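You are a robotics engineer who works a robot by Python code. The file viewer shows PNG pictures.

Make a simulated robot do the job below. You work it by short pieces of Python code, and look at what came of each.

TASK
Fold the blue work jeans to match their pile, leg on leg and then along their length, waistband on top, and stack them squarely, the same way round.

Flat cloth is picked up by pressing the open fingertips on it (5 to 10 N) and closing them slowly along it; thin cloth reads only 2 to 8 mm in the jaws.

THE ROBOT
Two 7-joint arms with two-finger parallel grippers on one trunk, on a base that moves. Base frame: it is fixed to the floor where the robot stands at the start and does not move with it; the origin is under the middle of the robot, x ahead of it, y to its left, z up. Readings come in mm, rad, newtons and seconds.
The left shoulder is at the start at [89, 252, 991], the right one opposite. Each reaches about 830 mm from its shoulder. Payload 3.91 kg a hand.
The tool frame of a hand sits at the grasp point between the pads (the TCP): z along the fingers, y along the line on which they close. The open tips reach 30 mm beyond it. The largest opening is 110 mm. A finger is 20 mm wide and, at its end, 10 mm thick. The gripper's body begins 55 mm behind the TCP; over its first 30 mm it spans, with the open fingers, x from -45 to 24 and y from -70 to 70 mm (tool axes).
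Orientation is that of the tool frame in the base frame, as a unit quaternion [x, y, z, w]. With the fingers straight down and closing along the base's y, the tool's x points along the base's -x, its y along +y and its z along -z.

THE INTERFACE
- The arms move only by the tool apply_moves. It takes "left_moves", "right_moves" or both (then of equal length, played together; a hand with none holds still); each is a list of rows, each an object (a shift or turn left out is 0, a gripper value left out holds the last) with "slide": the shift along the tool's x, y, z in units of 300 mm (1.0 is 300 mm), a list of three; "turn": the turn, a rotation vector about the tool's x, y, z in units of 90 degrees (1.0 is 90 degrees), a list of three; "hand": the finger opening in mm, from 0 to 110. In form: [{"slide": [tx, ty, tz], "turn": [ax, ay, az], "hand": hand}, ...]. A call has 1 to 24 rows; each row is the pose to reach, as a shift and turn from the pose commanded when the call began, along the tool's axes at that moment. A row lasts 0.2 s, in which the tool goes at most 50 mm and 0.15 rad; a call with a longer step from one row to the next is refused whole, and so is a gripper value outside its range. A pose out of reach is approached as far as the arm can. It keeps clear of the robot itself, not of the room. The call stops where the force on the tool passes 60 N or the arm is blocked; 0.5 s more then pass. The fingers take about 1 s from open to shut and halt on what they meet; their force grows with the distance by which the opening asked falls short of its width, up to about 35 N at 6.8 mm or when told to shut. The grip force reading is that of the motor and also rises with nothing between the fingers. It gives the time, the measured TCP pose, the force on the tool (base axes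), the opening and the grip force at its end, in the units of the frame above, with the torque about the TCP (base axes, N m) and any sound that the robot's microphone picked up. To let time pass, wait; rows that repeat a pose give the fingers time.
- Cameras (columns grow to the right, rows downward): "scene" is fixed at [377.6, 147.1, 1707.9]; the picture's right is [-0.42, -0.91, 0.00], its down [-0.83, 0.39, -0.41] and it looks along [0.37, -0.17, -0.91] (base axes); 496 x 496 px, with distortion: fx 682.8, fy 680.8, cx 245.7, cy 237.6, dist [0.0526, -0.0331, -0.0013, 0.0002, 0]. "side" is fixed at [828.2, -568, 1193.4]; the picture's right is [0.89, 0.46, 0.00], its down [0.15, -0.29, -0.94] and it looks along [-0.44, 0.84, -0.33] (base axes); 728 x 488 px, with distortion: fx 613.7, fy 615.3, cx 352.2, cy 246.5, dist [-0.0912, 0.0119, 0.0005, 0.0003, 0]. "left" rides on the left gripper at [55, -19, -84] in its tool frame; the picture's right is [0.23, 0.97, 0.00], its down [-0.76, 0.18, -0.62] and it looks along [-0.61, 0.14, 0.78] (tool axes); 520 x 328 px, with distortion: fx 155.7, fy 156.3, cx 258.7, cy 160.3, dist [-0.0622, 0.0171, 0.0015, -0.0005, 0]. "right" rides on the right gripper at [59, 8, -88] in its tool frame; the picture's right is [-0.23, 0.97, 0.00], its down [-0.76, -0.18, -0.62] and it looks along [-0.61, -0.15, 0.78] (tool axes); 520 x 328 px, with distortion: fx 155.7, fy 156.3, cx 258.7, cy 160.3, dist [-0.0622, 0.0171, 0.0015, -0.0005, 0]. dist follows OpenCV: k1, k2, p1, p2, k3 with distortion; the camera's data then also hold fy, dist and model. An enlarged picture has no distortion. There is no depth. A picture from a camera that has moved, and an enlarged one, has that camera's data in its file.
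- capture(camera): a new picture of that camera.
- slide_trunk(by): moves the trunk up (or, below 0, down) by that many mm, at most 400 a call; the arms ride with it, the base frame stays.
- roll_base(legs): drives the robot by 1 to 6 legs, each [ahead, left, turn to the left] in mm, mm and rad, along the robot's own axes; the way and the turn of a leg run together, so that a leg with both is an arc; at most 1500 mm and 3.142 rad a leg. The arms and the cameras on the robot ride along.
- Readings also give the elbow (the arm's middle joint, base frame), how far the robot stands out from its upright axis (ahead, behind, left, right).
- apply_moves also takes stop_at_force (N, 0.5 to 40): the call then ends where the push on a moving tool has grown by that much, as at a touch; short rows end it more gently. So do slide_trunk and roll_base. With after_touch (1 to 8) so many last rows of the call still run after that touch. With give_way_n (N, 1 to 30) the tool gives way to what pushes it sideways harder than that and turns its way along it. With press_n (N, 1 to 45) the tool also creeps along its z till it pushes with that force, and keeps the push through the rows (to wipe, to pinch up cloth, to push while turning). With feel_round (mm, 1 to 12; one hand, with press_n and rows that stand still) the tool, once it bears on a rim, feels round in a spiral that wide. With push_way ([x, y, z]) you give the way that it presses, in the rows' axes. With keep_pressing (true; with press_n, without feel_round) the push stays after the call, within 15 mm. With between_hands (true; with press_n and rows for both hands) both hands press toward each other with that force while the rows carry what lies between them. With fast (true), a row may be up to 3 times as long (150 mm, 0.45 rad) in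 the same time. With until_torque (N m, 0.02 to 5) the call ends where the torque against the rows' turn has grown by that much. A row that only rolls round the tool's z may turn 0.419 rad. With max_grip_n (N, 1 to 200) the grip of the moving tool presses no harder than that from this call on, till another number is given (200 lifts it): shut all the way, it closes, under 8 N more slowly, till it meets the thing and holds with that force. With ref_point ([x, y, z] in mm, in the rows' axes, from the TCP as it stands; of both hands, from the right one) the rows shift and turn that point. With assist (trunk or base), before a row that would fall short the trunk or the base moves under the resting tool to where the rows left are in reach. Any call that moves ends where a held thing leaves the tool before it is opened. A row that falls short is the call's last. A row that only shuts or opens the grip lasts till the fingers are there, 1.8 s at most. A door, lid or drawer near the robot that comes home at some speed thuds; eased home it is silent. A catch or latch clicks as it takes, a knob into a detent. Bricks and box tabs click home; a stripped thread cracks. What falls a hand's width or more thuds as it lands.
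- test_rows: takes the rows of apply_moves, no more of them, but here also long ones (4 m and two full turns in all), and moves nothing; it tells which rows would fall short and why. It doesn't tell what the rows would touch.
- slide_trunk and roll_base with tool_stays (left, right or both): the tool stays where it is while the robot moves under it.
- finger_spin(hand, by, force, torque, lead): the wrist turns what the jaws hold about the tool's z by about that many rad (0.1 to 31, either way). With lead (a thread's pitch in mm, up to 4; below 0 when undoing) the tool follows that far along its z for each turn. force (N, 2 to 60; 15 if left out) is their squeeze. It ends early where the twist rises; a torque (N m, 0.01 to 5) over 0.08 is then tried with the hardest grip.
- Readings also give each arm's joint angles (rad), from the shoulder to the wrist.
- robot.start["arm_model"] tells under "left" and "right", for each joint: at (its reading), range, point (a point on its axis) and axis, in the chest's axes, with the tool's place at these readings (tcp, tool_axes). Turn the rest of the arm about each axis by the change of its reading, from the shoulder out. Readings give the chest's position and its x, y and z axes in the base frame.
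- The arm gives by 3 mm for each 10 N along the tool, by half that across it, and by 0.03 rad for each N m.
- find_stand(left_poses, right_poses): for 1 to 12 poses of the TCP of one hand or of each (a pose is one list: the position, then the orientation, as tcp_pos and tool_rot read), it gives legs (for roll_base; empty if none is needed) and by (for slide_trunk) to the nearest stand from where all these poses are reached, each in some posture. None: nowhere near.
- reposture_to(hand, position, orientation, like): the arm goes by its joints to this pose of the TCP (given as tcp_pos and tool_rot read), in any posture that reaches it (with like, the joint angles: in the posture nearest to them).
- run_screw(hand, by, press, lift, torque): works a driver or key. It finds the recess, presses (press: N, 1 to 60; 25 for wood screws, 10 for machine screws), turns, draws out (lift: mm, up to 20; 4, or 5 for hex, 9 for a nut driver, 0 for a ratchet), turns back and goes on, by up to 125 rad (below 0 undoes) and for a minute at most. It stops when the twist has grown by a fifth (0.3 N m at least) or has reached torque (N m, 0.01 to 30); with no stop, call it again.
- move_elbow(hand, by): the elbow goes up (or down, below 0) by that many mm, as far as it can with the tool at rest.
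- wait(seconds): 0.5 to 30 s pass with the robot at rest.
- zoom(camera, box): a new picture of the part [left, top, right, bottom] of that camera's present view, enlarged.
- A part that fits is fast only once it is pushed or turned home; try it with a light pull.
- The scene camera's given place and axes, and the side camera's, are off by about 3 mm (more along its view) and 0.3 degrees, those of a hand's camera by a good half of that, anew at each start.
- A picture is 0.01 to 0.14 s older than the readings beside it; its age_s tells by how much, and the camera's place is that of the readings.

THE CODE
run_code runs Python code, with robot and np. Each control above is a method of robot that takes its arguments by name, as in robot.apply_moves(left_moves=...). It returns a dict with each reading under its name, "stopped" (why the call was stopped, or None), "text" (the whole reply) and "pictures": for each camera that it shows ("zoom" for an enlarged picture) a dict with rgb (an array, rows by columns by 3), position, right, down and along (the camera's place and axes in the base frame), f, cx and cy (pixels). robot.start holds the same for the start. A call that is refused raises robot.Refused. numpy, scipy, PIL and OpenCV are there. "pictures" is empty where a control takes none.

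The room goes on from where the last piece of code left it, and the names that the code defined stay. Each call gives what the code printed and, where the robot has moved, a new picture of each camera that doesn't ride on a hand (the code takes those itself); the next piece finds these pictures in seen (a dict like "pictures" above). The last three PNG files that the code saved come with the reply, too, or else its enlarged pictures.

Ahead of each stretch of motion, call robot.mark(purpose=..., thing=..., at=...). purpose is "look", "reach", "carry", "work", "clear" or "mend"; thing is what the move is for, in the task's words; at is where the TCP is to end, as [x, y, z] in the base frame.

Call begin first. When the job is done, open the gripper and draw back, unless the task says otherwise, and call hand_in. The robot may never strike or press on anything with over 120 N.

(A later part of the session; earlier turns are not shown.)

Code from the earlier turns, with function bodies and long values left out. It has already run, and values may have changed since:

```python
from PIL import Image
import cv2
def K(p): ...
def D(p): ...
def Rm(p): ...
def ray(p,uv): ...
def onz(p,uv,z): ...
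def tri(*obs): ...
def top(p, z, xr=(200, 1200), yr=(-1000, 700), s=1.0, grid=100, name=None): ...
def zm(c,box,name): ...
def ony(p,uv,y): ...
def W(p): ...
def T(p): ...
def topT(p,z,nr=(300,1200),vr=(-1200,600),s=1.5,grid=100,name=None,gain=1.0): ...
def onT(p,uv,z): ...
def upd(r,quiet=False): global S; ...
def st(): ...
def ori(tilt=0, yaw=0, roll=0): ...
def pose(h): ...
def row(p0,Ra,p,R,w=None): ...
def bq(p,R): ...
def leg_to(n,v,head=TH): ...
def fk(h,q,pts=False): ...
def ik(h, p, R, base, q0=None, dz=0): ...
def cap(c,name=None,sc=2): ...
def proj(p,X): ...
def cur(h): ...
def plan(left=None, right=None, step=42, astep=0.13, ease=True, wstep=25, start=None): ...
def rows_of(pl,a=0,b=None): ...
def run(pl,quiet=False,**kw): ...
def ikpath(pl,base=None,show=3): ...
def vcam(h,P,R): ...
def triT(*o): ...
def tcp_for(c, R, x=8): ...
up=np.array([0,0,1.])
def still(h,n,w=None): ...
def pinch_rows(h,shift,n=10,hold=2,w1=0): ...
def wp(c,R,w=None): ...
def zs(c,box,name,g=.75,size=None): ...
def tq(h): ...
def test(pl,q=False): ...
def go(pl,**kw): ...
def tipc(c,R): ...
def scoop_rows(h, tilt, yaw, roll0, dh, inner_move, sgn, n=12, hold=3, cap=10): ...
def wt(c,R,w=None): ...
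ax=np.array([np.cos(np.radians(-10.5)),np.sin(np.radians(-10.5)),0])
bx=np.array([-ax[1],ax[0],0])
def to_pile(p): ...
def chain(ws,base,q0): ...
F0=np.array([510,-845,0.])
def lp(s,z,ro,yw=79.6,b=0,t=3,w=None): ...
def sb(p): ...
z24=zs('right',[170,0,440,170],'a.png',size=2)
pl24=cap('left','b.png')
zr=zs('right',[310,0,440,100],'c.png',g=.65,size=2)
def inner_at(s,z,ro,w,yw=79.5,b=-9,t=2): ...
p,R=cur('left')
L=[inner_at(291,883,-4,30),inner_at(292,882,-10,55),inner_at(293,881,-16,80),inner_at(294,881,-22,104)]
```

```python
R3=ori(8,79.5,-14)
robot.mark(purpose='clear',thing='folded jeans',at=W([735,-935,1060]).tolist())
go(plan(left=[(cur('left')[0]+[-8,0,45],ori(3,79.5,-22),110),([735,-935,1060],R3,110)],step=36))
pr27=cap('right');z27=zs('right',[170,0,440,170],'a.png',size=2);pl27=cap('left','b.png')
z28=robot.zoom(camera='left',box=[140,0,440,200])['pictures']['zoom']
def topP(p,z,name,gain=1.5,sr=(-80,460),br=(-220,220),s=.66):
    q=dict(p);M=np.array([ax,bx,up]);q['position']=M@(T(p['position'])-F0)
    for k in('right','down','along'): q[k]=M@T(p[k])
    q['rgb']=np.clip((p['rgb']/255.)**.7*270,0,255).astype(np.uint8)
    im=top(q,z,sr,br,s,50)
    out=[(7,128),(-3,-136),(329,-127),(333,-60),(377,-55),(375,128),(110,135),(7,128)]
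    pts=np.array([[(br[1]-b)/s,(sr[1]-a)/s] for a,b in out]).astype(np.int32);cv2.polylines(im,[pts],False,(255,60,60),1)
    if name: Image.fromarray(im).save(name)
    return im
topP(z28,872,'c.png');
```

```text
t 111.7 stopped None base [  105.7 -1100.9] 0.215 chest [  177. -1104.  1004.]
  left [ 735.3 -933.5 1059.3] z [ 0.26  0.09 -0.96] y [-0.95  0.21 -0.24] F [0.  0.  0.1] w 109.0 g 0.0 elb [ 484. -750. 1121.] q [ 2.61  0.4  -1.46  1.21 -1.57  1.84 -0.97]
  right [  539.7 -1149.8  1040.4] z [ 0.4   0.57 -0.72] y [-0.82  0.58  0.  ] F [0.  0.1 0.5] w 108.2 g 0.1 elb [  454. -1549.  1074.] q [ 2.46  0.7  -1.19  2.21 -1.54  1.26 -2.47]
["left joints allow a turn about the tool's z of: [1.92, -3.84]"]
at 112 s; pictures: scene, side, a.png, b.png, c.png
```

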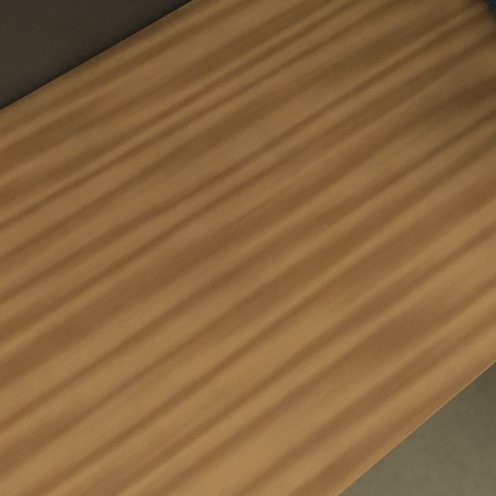

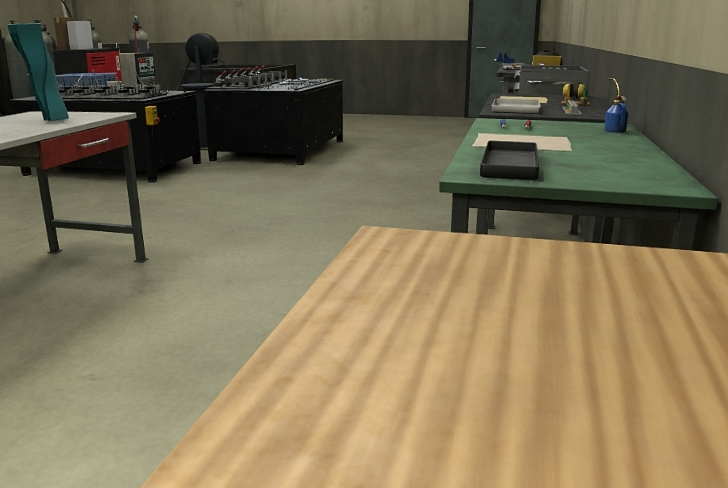

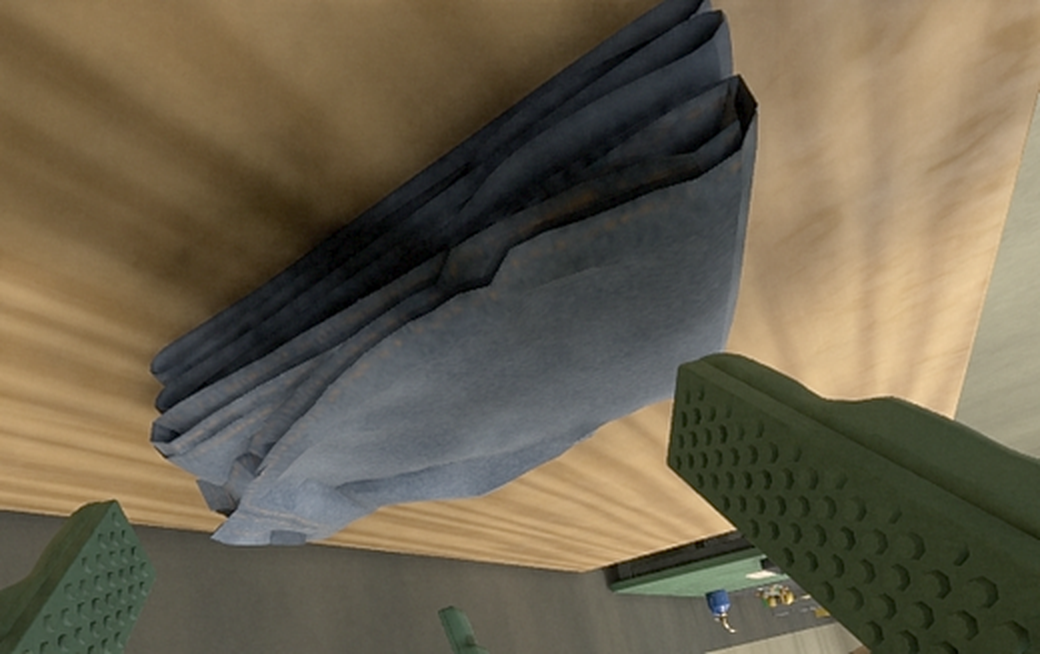

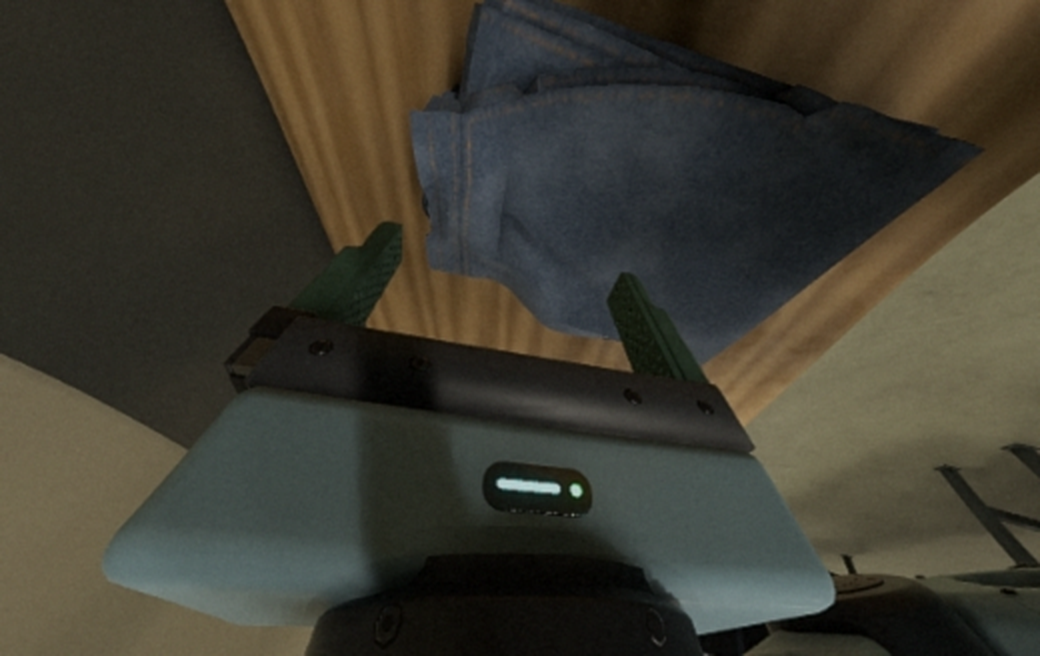

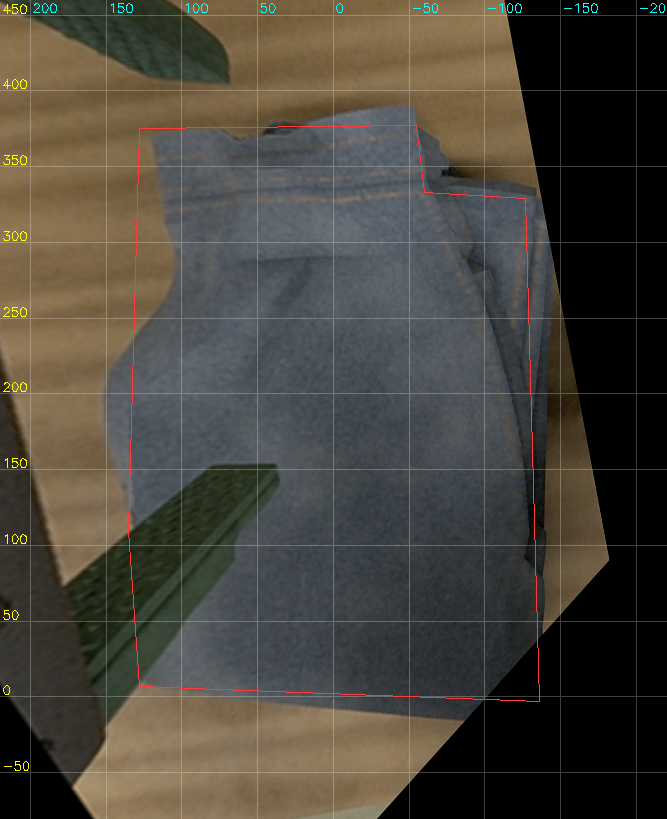

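```python
def t2(a,b,pa=None,pb=None):
    x,e=tri((pa or pl27,np.array(a)/2),(pb or z27,np.array(b)/2));return sb(T(x)),e
print('wb right',t2((412,110),(213,540)))
print('hump',t2((548,326),(478,495)))
print('inner fold corner',t2((478,5),(152,435)))
print('notch',t2((805,113),(488,284)))
print('fold corner',t2((983,150),(757,105)))
for uv in[(300,543),(350,522),(380,505)]:print('wb left',uv,t2((430,267),uv))
za=zs('left',[190,30,330,185],'a.png',g=.6,size=2);zb=zs('right',[195,105,300,160],'b.png',g=.7,size=2);
```

```text
wb right (array([355., -66., 924.]), [3.5, 3.5])
hump (array([203., 128., 896.]), [3.3, 3.3])
inner fold corner (array([ 334., -130.,  864.]), [3.1, 3.1])
notch (array([  98., -127.,  887.]), [2.1, 2.1])
fold corner (array([  -6., -133.,  884.]), [0.3, 0.3])
wb left (300, 543) (array([362.,  83., 902.]), [11.7, 11.7])
wb left (350, 522) (array([353., 121., 878.]), [15.1, 15.1])
wb left (380, 505) (array([341., 135., 867.]), [32.6, 32.6])
at 112 s; pictures: a.png, b.png
```

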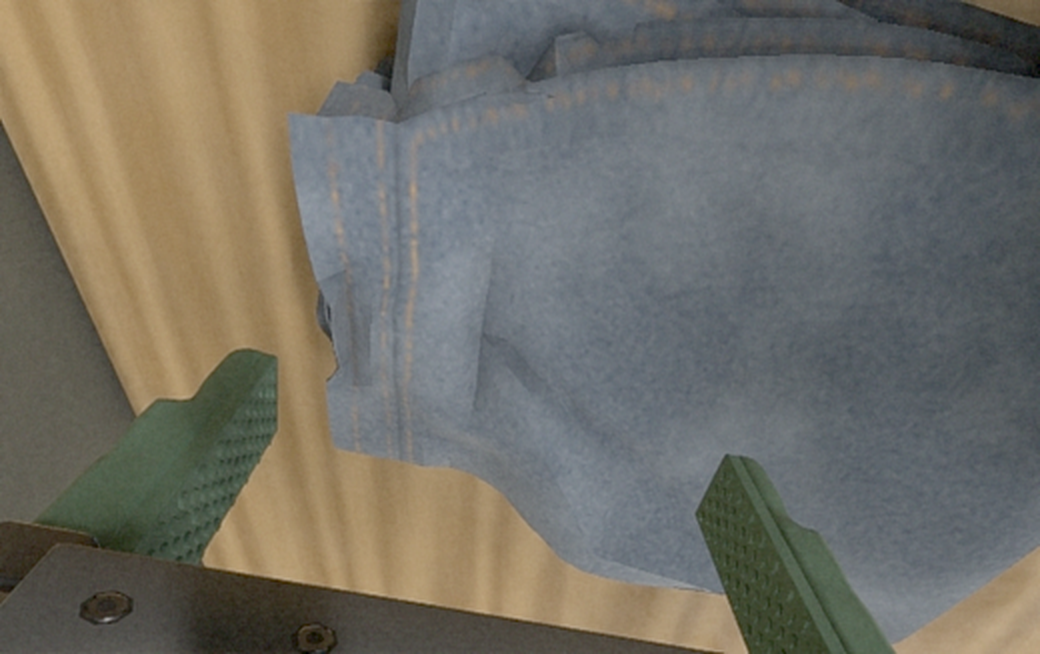

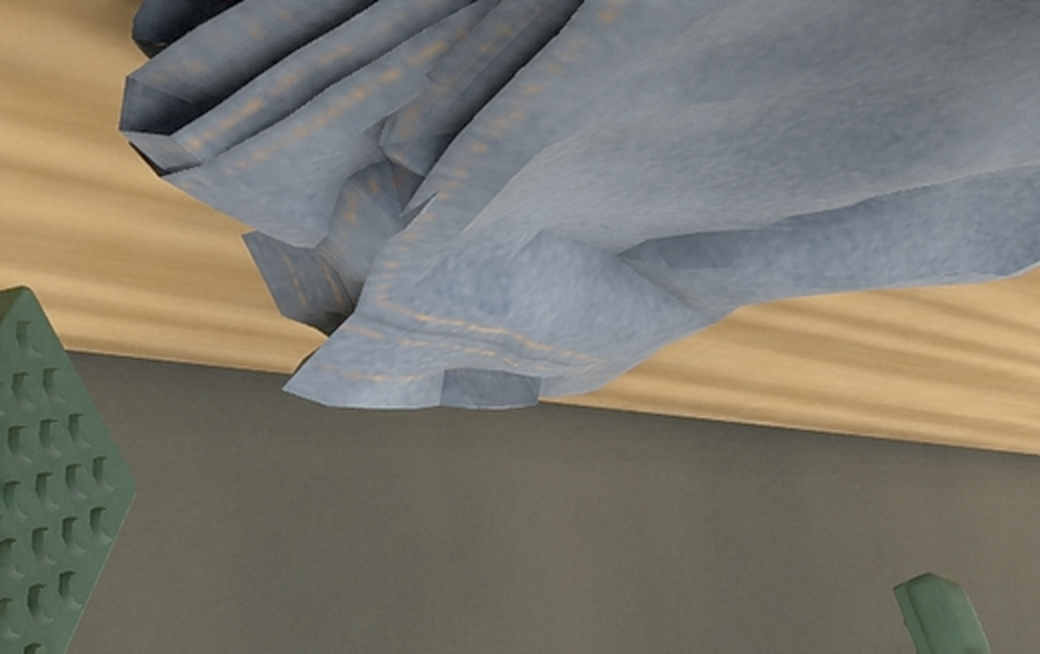

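```python
Rp=ori(26,-8)
def pp(s,z,b=17,R=Rp,w=105): return wp(F0+ax*s+bx*b+up*z,R,w)
pl=plan(left=[pp(305,985,5,ori(24,18)),pp(336,935)],step=40,astep=.14)
test(pl);print(robot.test_rows(left_moves=[row(*cur('left'),*x[:2]) for x in[pp(305,985,5,ori(24,18)),pp(336,935),pp(362,860)]])['text'])
```

```text
12 rows: every row is in reach
every row is in reach
at 112 s; pictures: scene, side
```

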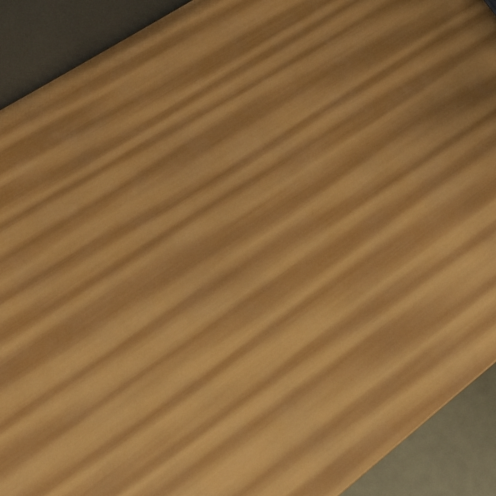

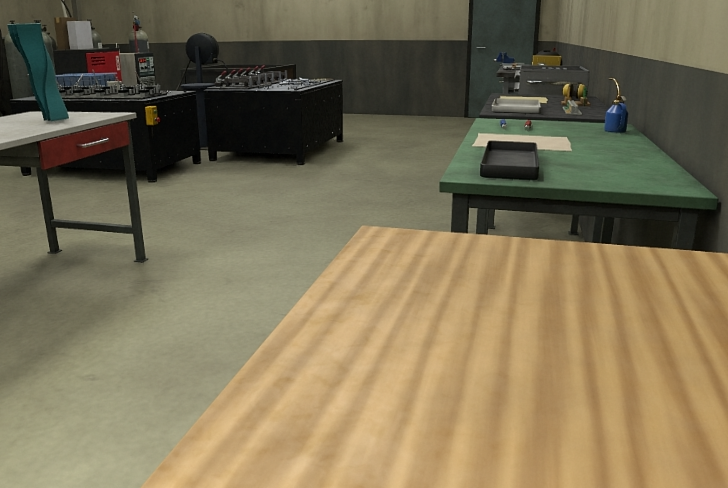

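```python
robot.mark(purpose='work',thing='waistband (pat flat)',at=W(pp(360,860)[0]).tolist())
go(pl,quiet=True)
pl28=cap('left','b.png')
go(plan(left=[pp(344,910),pp(354,880),pp(362,856)],step=10,ease=False),stop_at_force=6)
p,R=pose('left');print(sb(p+R@[8,0,30]));tq('left')
z29=zs('right',[170,0,440,170],'a.png',size=2);pl29=cap('left','c.png')
```

```text
t 119.2 stopped stopped in row 9 (left hand): the force on the tool changed by as much as was asked; the commanded pose now lies on the row's line, as far along as the tool got base [  105.7 -1100.9] 0.215 chest [  176. -1104.  1004.]
  left [ 860.3 -892.8  895.5] z [ 0.44 -0.07 -0.9 ] y [ 0.14  0.99 -0.01] F [1.  0.7 2.5] w 105.2 g 0.1 elb [ 506. -739. 1025.] q [ 2.3   0.44 -1.52  1.01 -1.74  1.28 -2.69]
  right [  539.5 -1150.1  1040.5] z [ 0.4   0.57 -0.72] y [-0.82  0.58  0.  ] F [0.  0.2 0.4] w 108.2 g 0.1 elb [  454. -1549.  1074.] q [ 2.46  0.7  -1.19  2.21 -1.54  1.26 -2.46]
["left joints allow a turn about the tool's z of: [0.175, -5.76]", "stopped in row 9 (left hand): the force on the tool changed by as much as was asked; the commanded pose now lies on the row's line, as far along as the tool got"]
[359.  17. 865.]
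left torque [-0.09  0.01 -0.01] F [1.  0.7 2.5] load at v offset -36.0 n offset -3.8
at 119 s; pictures: scene, side, b.png, a.png, c.png
```

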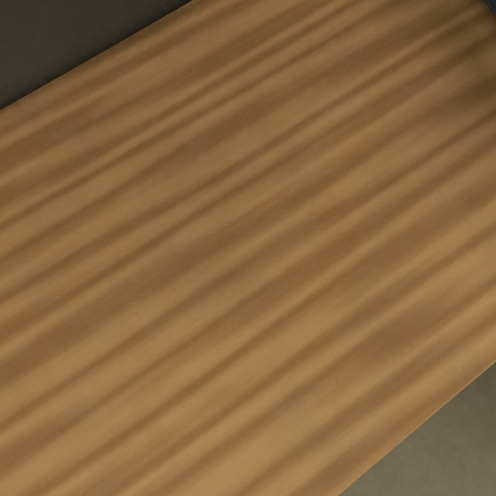

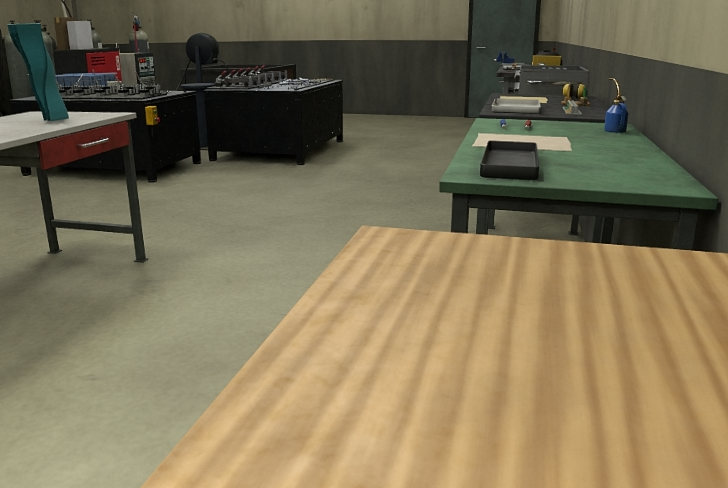

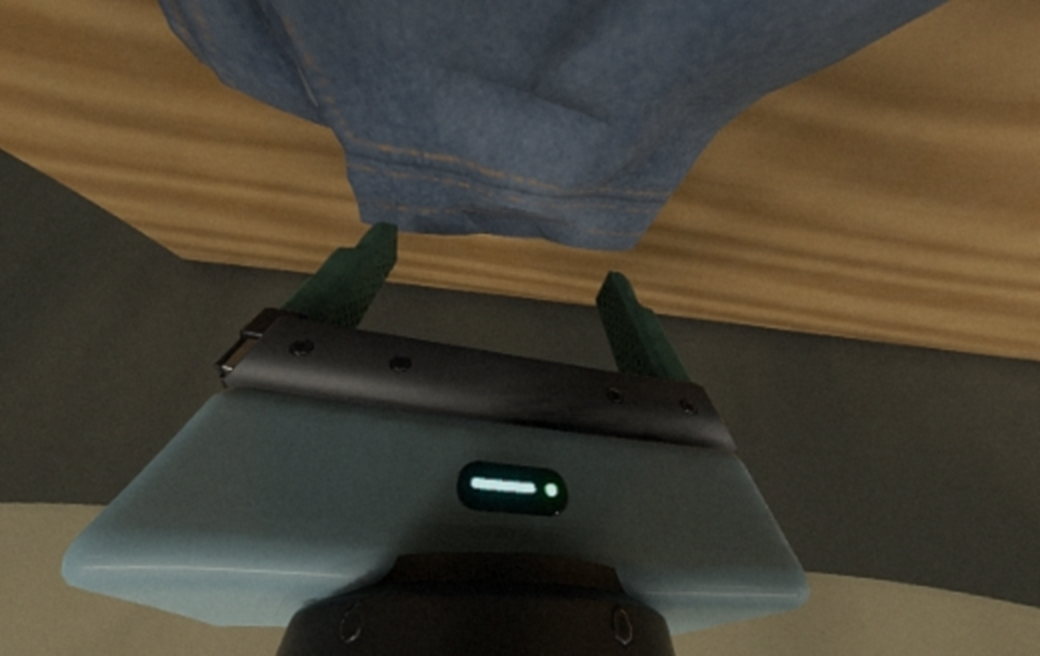

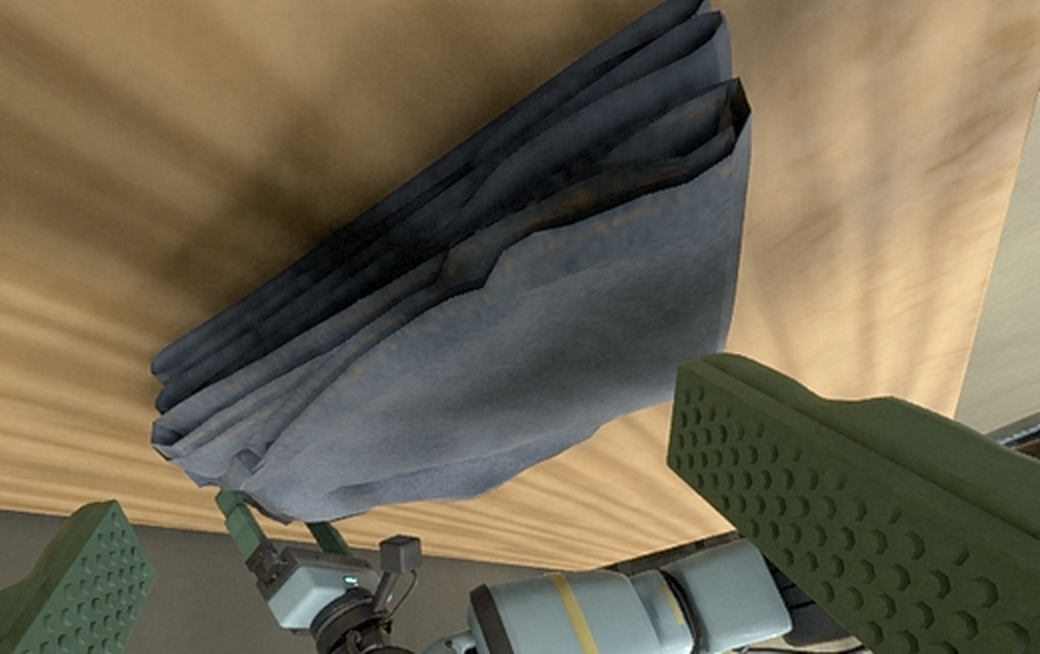

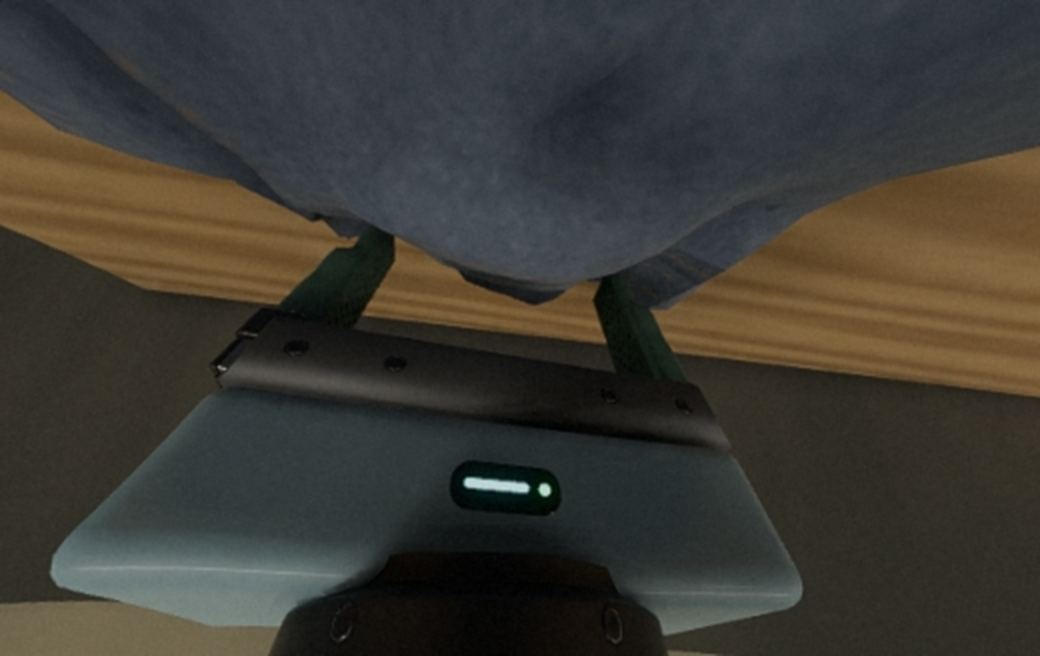

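```python
robot.mark(purpose='clear',thing='waistband',at=W(pp(315,960,17,ori(18,-8))[0]).tolist())
go(plan(left=[pp(356,900),pp(318,962,17,ori(18,-8),105)],step=30))
z30=zs('right',[170,0,440,170],'a.png',size=2);pl30=cap('left','b.png');zb=zs('right',[195,105,300,160],'c.png',g=.7,size=2)
```

```text
t 120.6 stopped None base [  105.7 -1100.9] 0.215 chest [  177. -1104.  1004.]
  left [ 824.5 -885.8  991.7] z [ 0.3  -0.04 -0.95] y [0.14 0.99 0.  ] F [ 0.3  0.4 -0.2] w 105.2 g 0.1 elb [ 501. -754. 1079.] q [ 2.47  0.39 -1.48  0.9  -1.62  1.59 -2.76]
  right [  539.7 -1149.9  1040.4] z [ 0.4   0.57 -0.72] y [-0.82  0.58  0.  ] F [0.2 0.2 0.4] w 108.2 g 0.2 elb [  454. -1549.  1074.] q [ 2.46  0.7  -1.19  2.21 -1.54  1.26 -2.46]
["left joints allow a turn about the tool's z of: [0.175, -5.76]"]
at 121 s; pictures: scene, side, a.png, b.png, c.png
```

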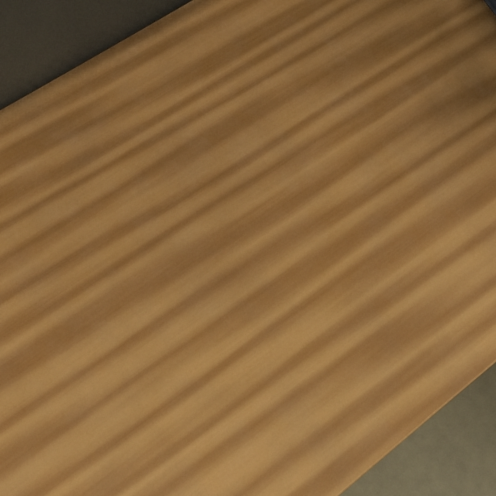

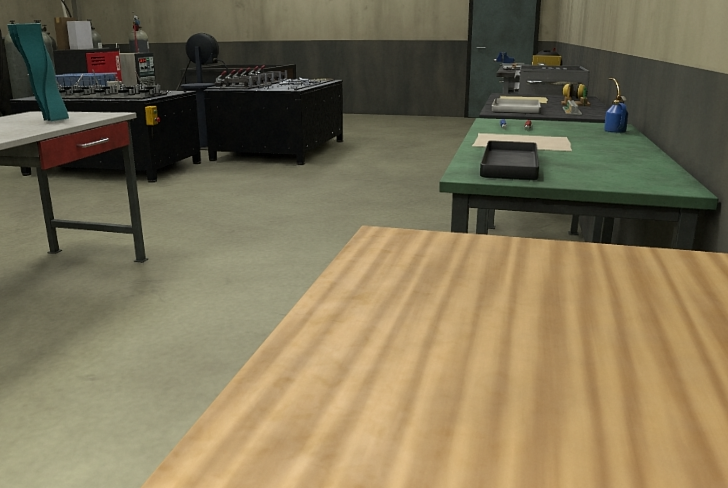

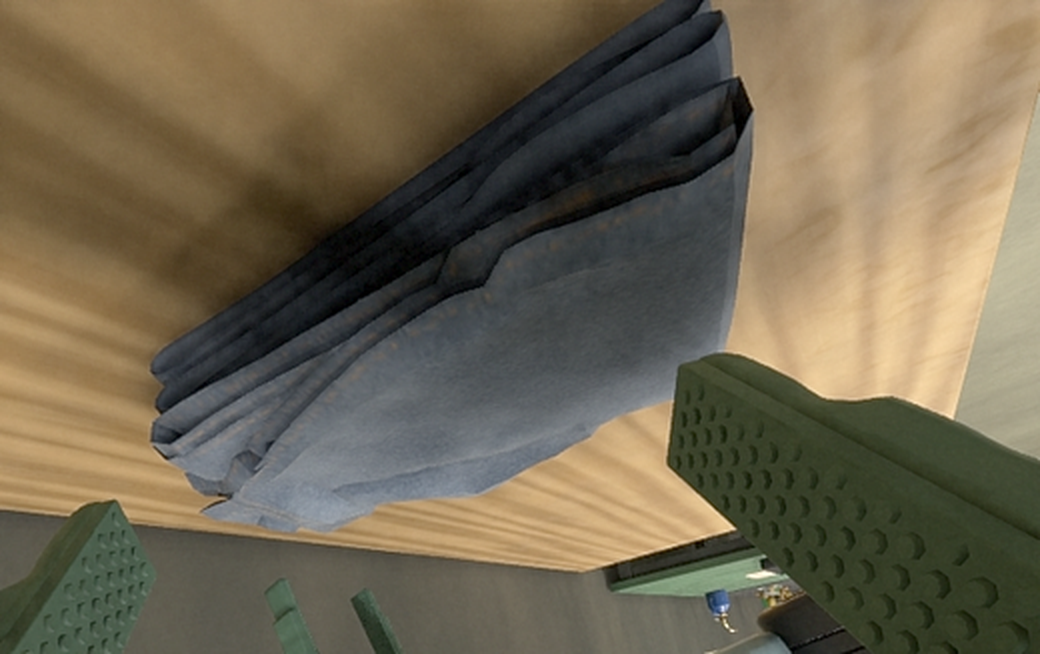

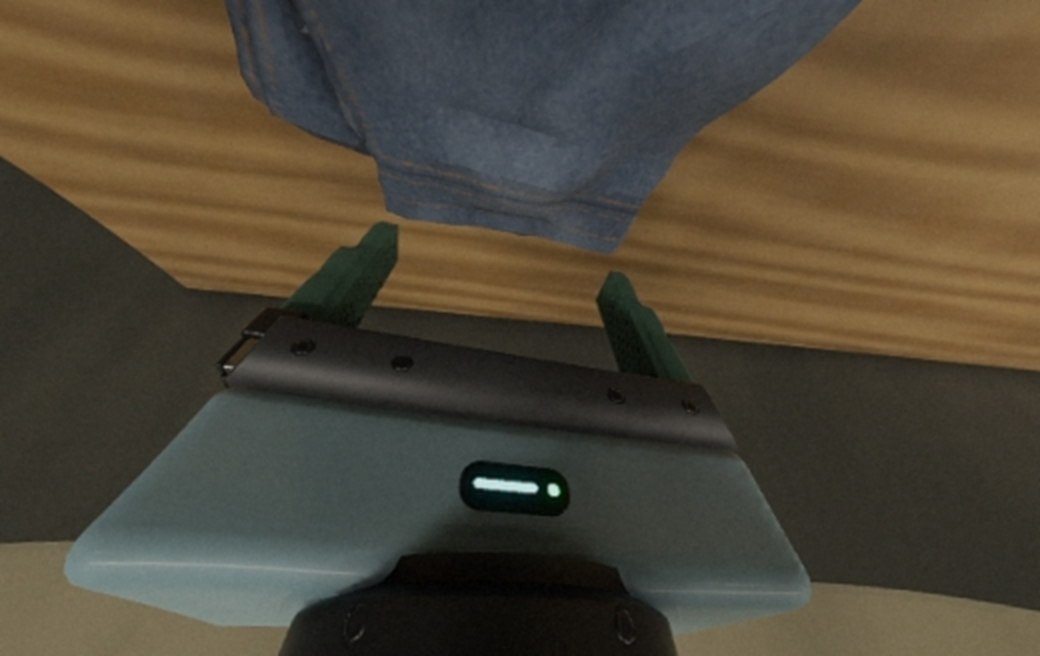

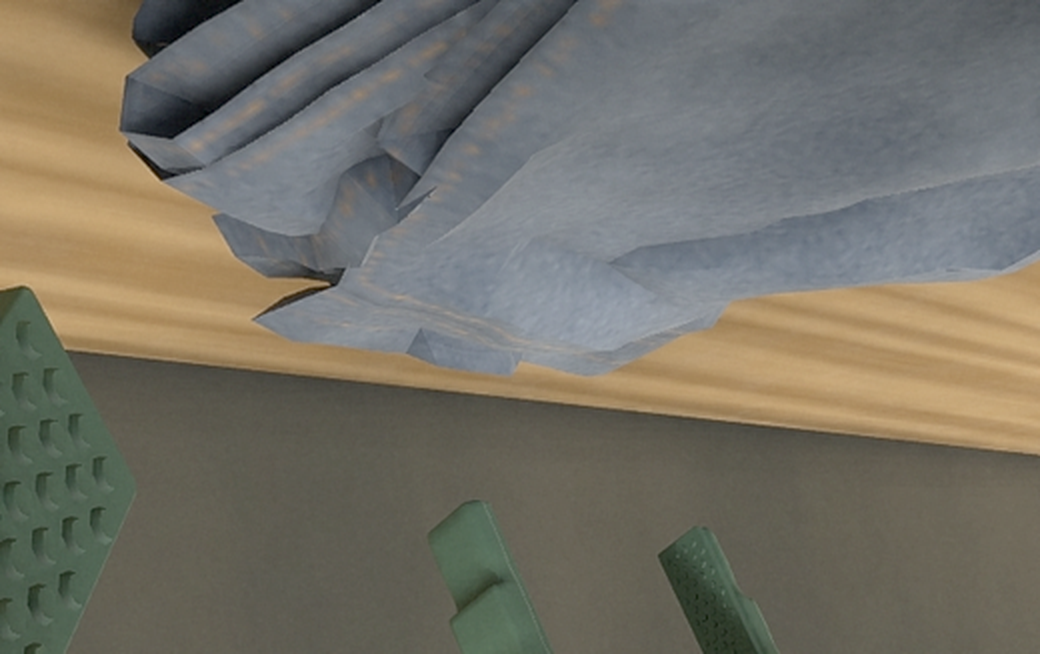

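```python
zl=zs('left',[150,30,370,165],'a.png',g=.6,size=2)
print('wb right',t2((387,212),(200,513),pl30,z30))
def epi(uv,pa=zb):
    for z in(880,890,900,910,920):
        X=onz(pa,np.array(uv)/2,z);print('  ',sb(T(X)),(proj(zl,X[None])[0]*2).round())
for uv in[(253,321),(410,353),(515,373),(600,375),(718,322),(535,238)]:
    print(uv);epi(uv)
```

```text
wb right (array([366., -62., 897.]), [1.6, 1.6])
(253, 321)
   [396. -32. 880.] [324. 432.]
   [376. -51. 890.] [263. 395.]
   [357. -69. 900.] [187. 349.]
   [338. -88. 910.] [ 90. 290.]
   [ 318. -107.  920.] [-38. 212.]
(410, 353)
   [392.  40. 880.] [516. 472.]
   [373.  18. 890.] [466. 438.]
   [354.  -5. 900.] [404. 396.]
   [335. -28. 910.] [325. 343.]
   [316. -51. 920.] [223. 274.]
(515, 373)
   [388.  97. 880.] [658. 499.]
   [369.  71. 890.] [615. 467.]
   [350.  45. 900.] [563. 428.]
   [331.  20. 910.] [497. 379.]
   [313.  -6. 920.] [411. 315.]
(600, 375)
   [373. 134. 880.] [763. 494.]
   [355. 106. 890.] [725. 461.]
   [336.  78. 900.] [677. 421.]
   [318.  50. 910.] [616. 370.]
   [300.  22. 920.] [537. 303.]
(718, 322)
   [309. 124. 880.] [851. 348.]
   [295.  97. 890.] [807. 299.]
   [280.  70. 900.] [751. 237.]
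   [266.  42. 910.] [678. 155.]
   [251.  15. 920.] [579.  44.]
(535, 238)
   [299.  -3. 880.] [451. 182.]
   [285. -24. 890.] [372. 112.]
   [271. -44. 900.] [270.  22.]
   [257. -64. 910.] [ 131. -100.]
   [243. -85. 920.] [ -65. -273.]
at 121 s; pictures: a.png
```

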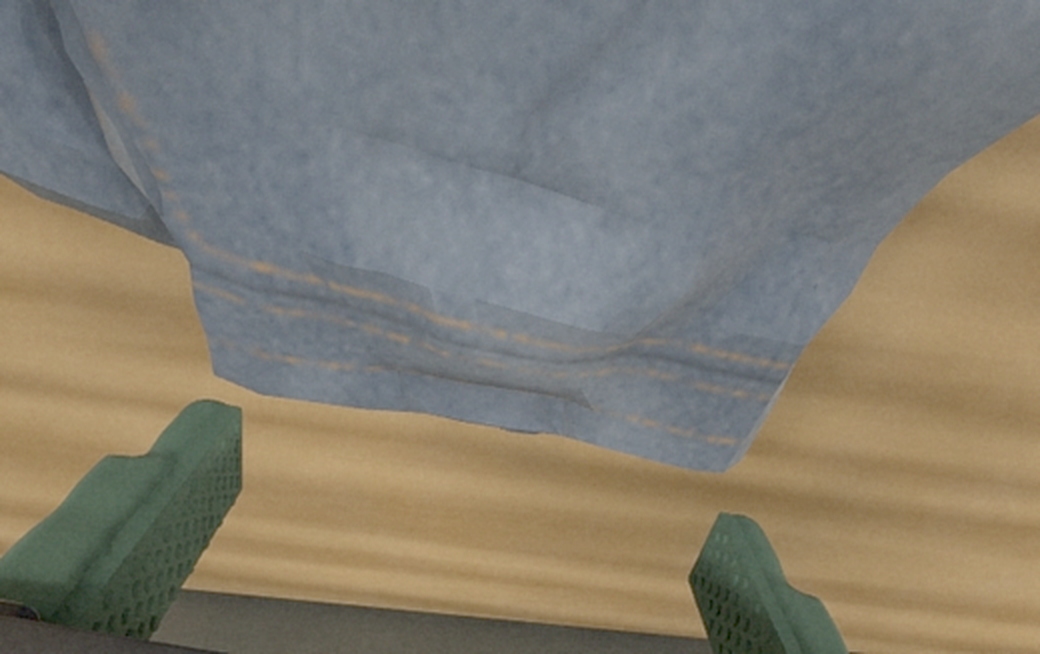

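```python
Rq=ori(16,-8)
robot.mark(purpose='work',thing='waistband (pat flat)',at=W(pp(332,868,30,Rq)[0]).tolist())
go(plan(left=[pp(320,925,28,Rq,45),pp(326,895,30,Rq,38),pp(331,874,30,Rq,38)],step=18),quiet=True,stop_at_force=None) if False else None
go(plan(left=[pp(320,925,28,Rq,45),pp(327,888,30,Rq,38)],step=18))
p,R=cur('left')
run({'left':[(p+ax*min(5,i+1)-up*min(10,4*(i+1)),R,38) for i in range(7)]},press_n=9,push_way=(R.T@-up).tolist())
p,R=pose('left');print(sb(p+R@[8,0,30]))
z31=zs('right',[170,0,440,170],'a.png',size=2)
```

```text
t 122.4 stopped None base [  105.7 -1100.9] 0.215 chest [  176. -1104.  1004.]
  left [ 836.3 -874.7  918.4] z [ 0.27 -0.03 -0.96] y [0.14 0.99 0.01] F [0.7 0.  0.8] w 35.6 g 0.0 elb [ 507. -749. 1043.] q [ 2.35  0.4  -1.5   0.9  -1.64  1.5  -2.78]
  right [  539.6 -1150.1  1040.4] z [ 0.4   0.57 -0.72] y [-0.82  0.58  0.  ] F [0.2 0.3 0.3] w 108.2 g 0.0 elb [  454. -1549.  1074.] q [ 2.46  0.7  -1.19  2.21 -1.54  1.26 -2.46]
["left joints allow a turn about the tool's z of: [0.175, -5.76]"]
t 124.0 stopped None base [  105.7 -1100.9] 0.215 chest [  176. -1104.  1004.]
  left [ 839.6 -875.4  903.2] z [ 0.27 -0.03 -0.96] y [0.14 0.99 0.  ] F [-3.7  1.   8.1] w 37.6 g 0.4 elb [ 509. -751. 1035.] q [ 2.33  0.4  -1.5   0.88 -1.65  1.48 -2.79]
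  right [  538.6 -1150.2  1040.6] z [ 0.4   0.57 -0.72] y [-0.82  0.58 -0.  ] F [0.2 0.3 0.3] w 108.2 g 0.1 elb [  454. -1549.  1074.] q [ 2.46  0.7  -1.19  2.21 -1.54  1.26 -2.46]
['left_mean force: [-3.85, 0.26, 7.83]', 'right_mean force: [0.11, 0.28, 0.47]', "left joints allow a turn about the tool's z of: [0.175, -5.76]"]
[330.  30. 872.]
at 124 s; pictures: scene, side, a.png
```

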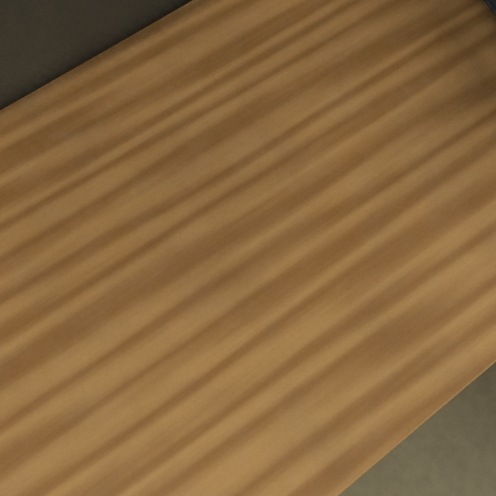

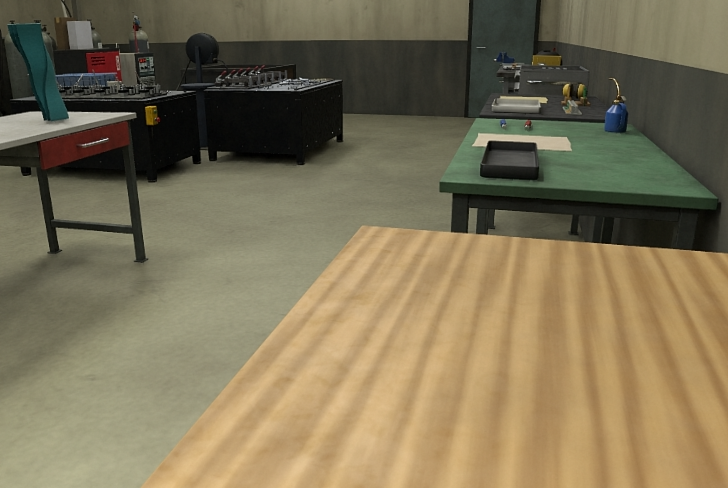

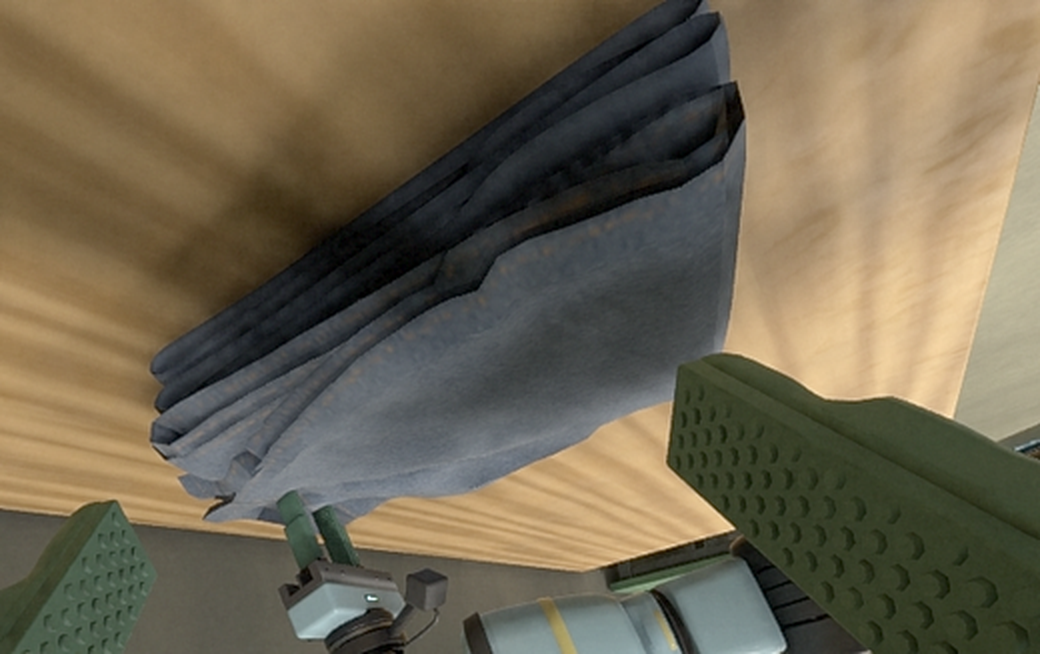

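```python
p,R=cur('left')
pl=plan(left=[(p+[-3,0,45],R,45),([740,-860,1030],ori(16,-8),90),([575,-845,1085],ori(14,-8),110)],step=42)
robot.mark(purpose='clear',thing='stacked jeans',at=W([575,-845,1085]).tolist())
go(pl)
z32=zs('right',[170,0,440,170],'a.png',size=2);pl32=cap('left','b.png')
z33=robot.zoom(camera='left',box=[110,0,430,190])['pictures']['zoom'];topP(z33,878,'c.png');
```

```text
t 126.5 stopped None base [  105.7 -1100.9] 0.215 chest [  177. -1104.  1004.]
  left [ 577.6 -845.8 1080. ] z [ 0.24 -0.03 -0.97] y [0.14 0.99 0.01] F [ 0.8  0.4 -0.3] w 108.0 g 0.1 elb [ 398. -613. 1104.] q [ 2.67  0.88 -1.3   1.84 -1.28  1.93 -2.23]
  right [  539.8 -1150.2  1040.3] z [ 0.4   0.57 -0.72] y [-0.82  0.58  0.  ] F [ 0.3 -0.3  0.6] w 108.2 g 0.1 elb [  454. -1549.  1073.] q [ 2.46  0.7  -1.19  2.21 -1.53  1.26 -2.47]
["left joints allow a turn about the tool's z of: [0.698, -5.236]"]
at 126 s; pictures: scene, side, a.png, b.png, c.png
```

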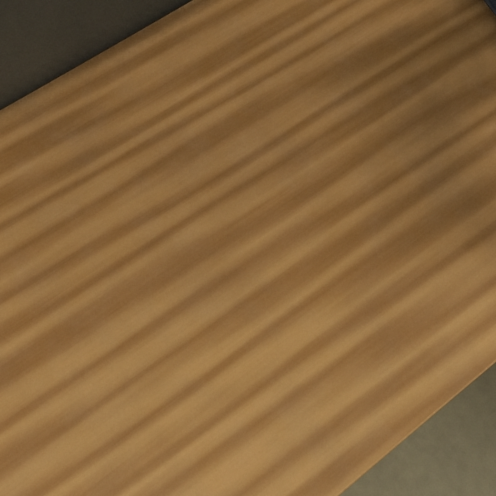

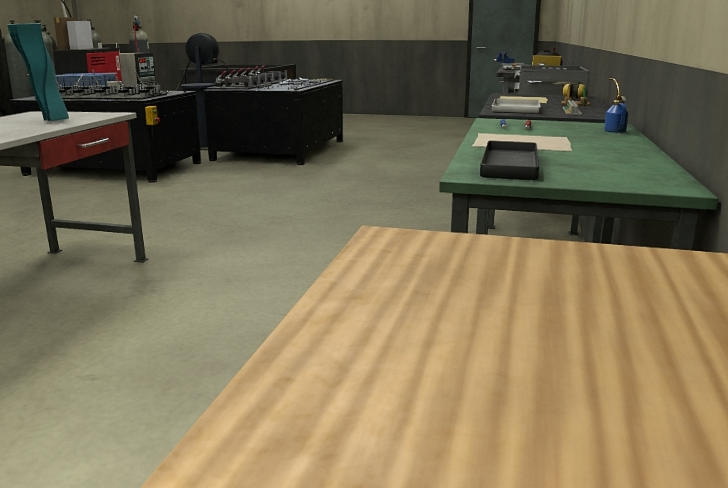

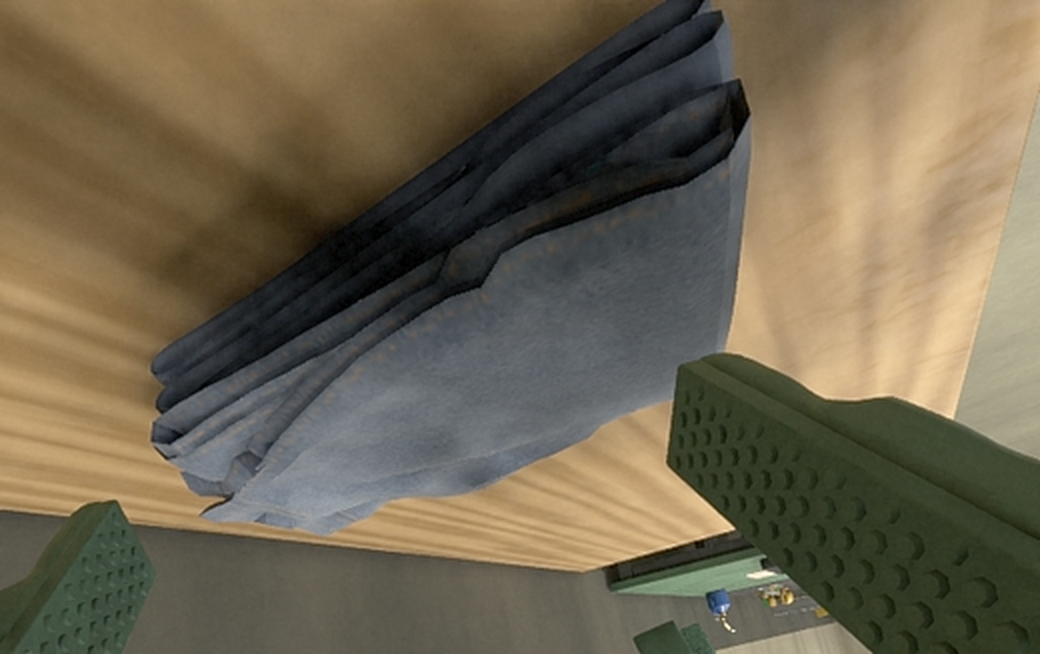

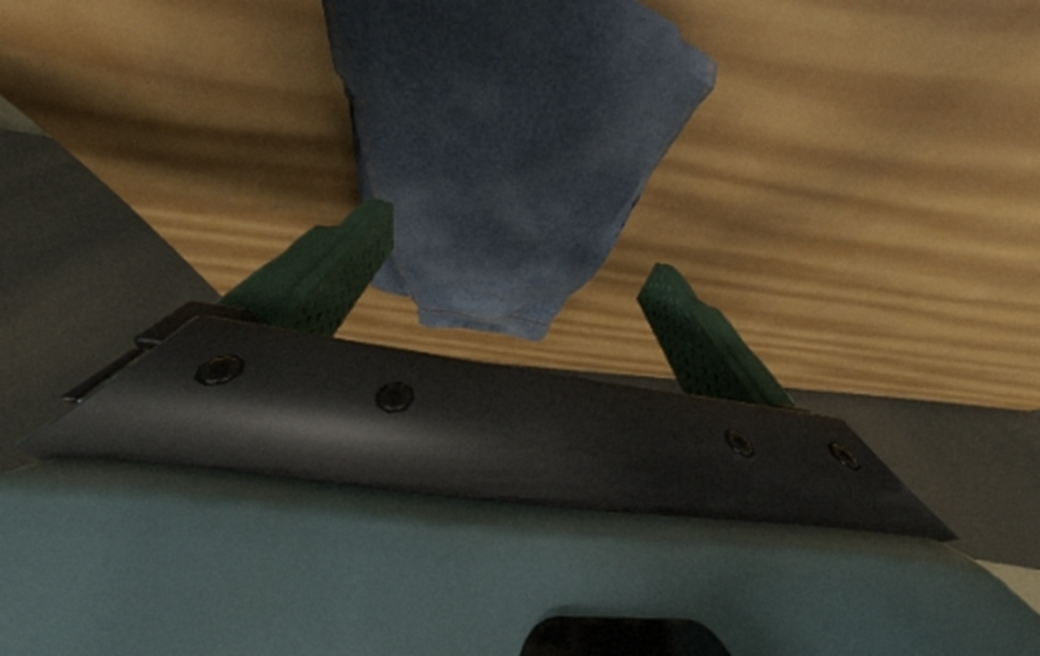

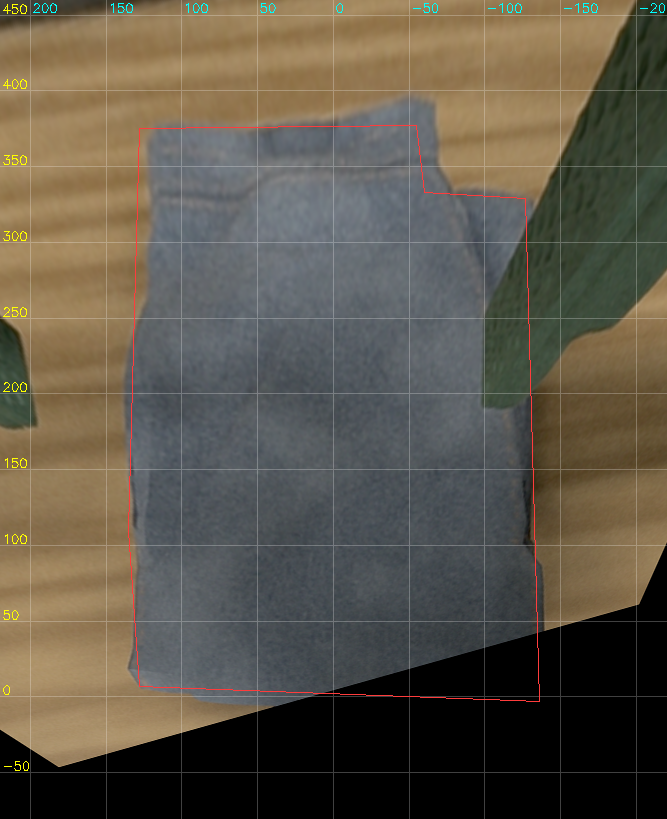

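Request:
hand_in()

```text
Handed in.
```

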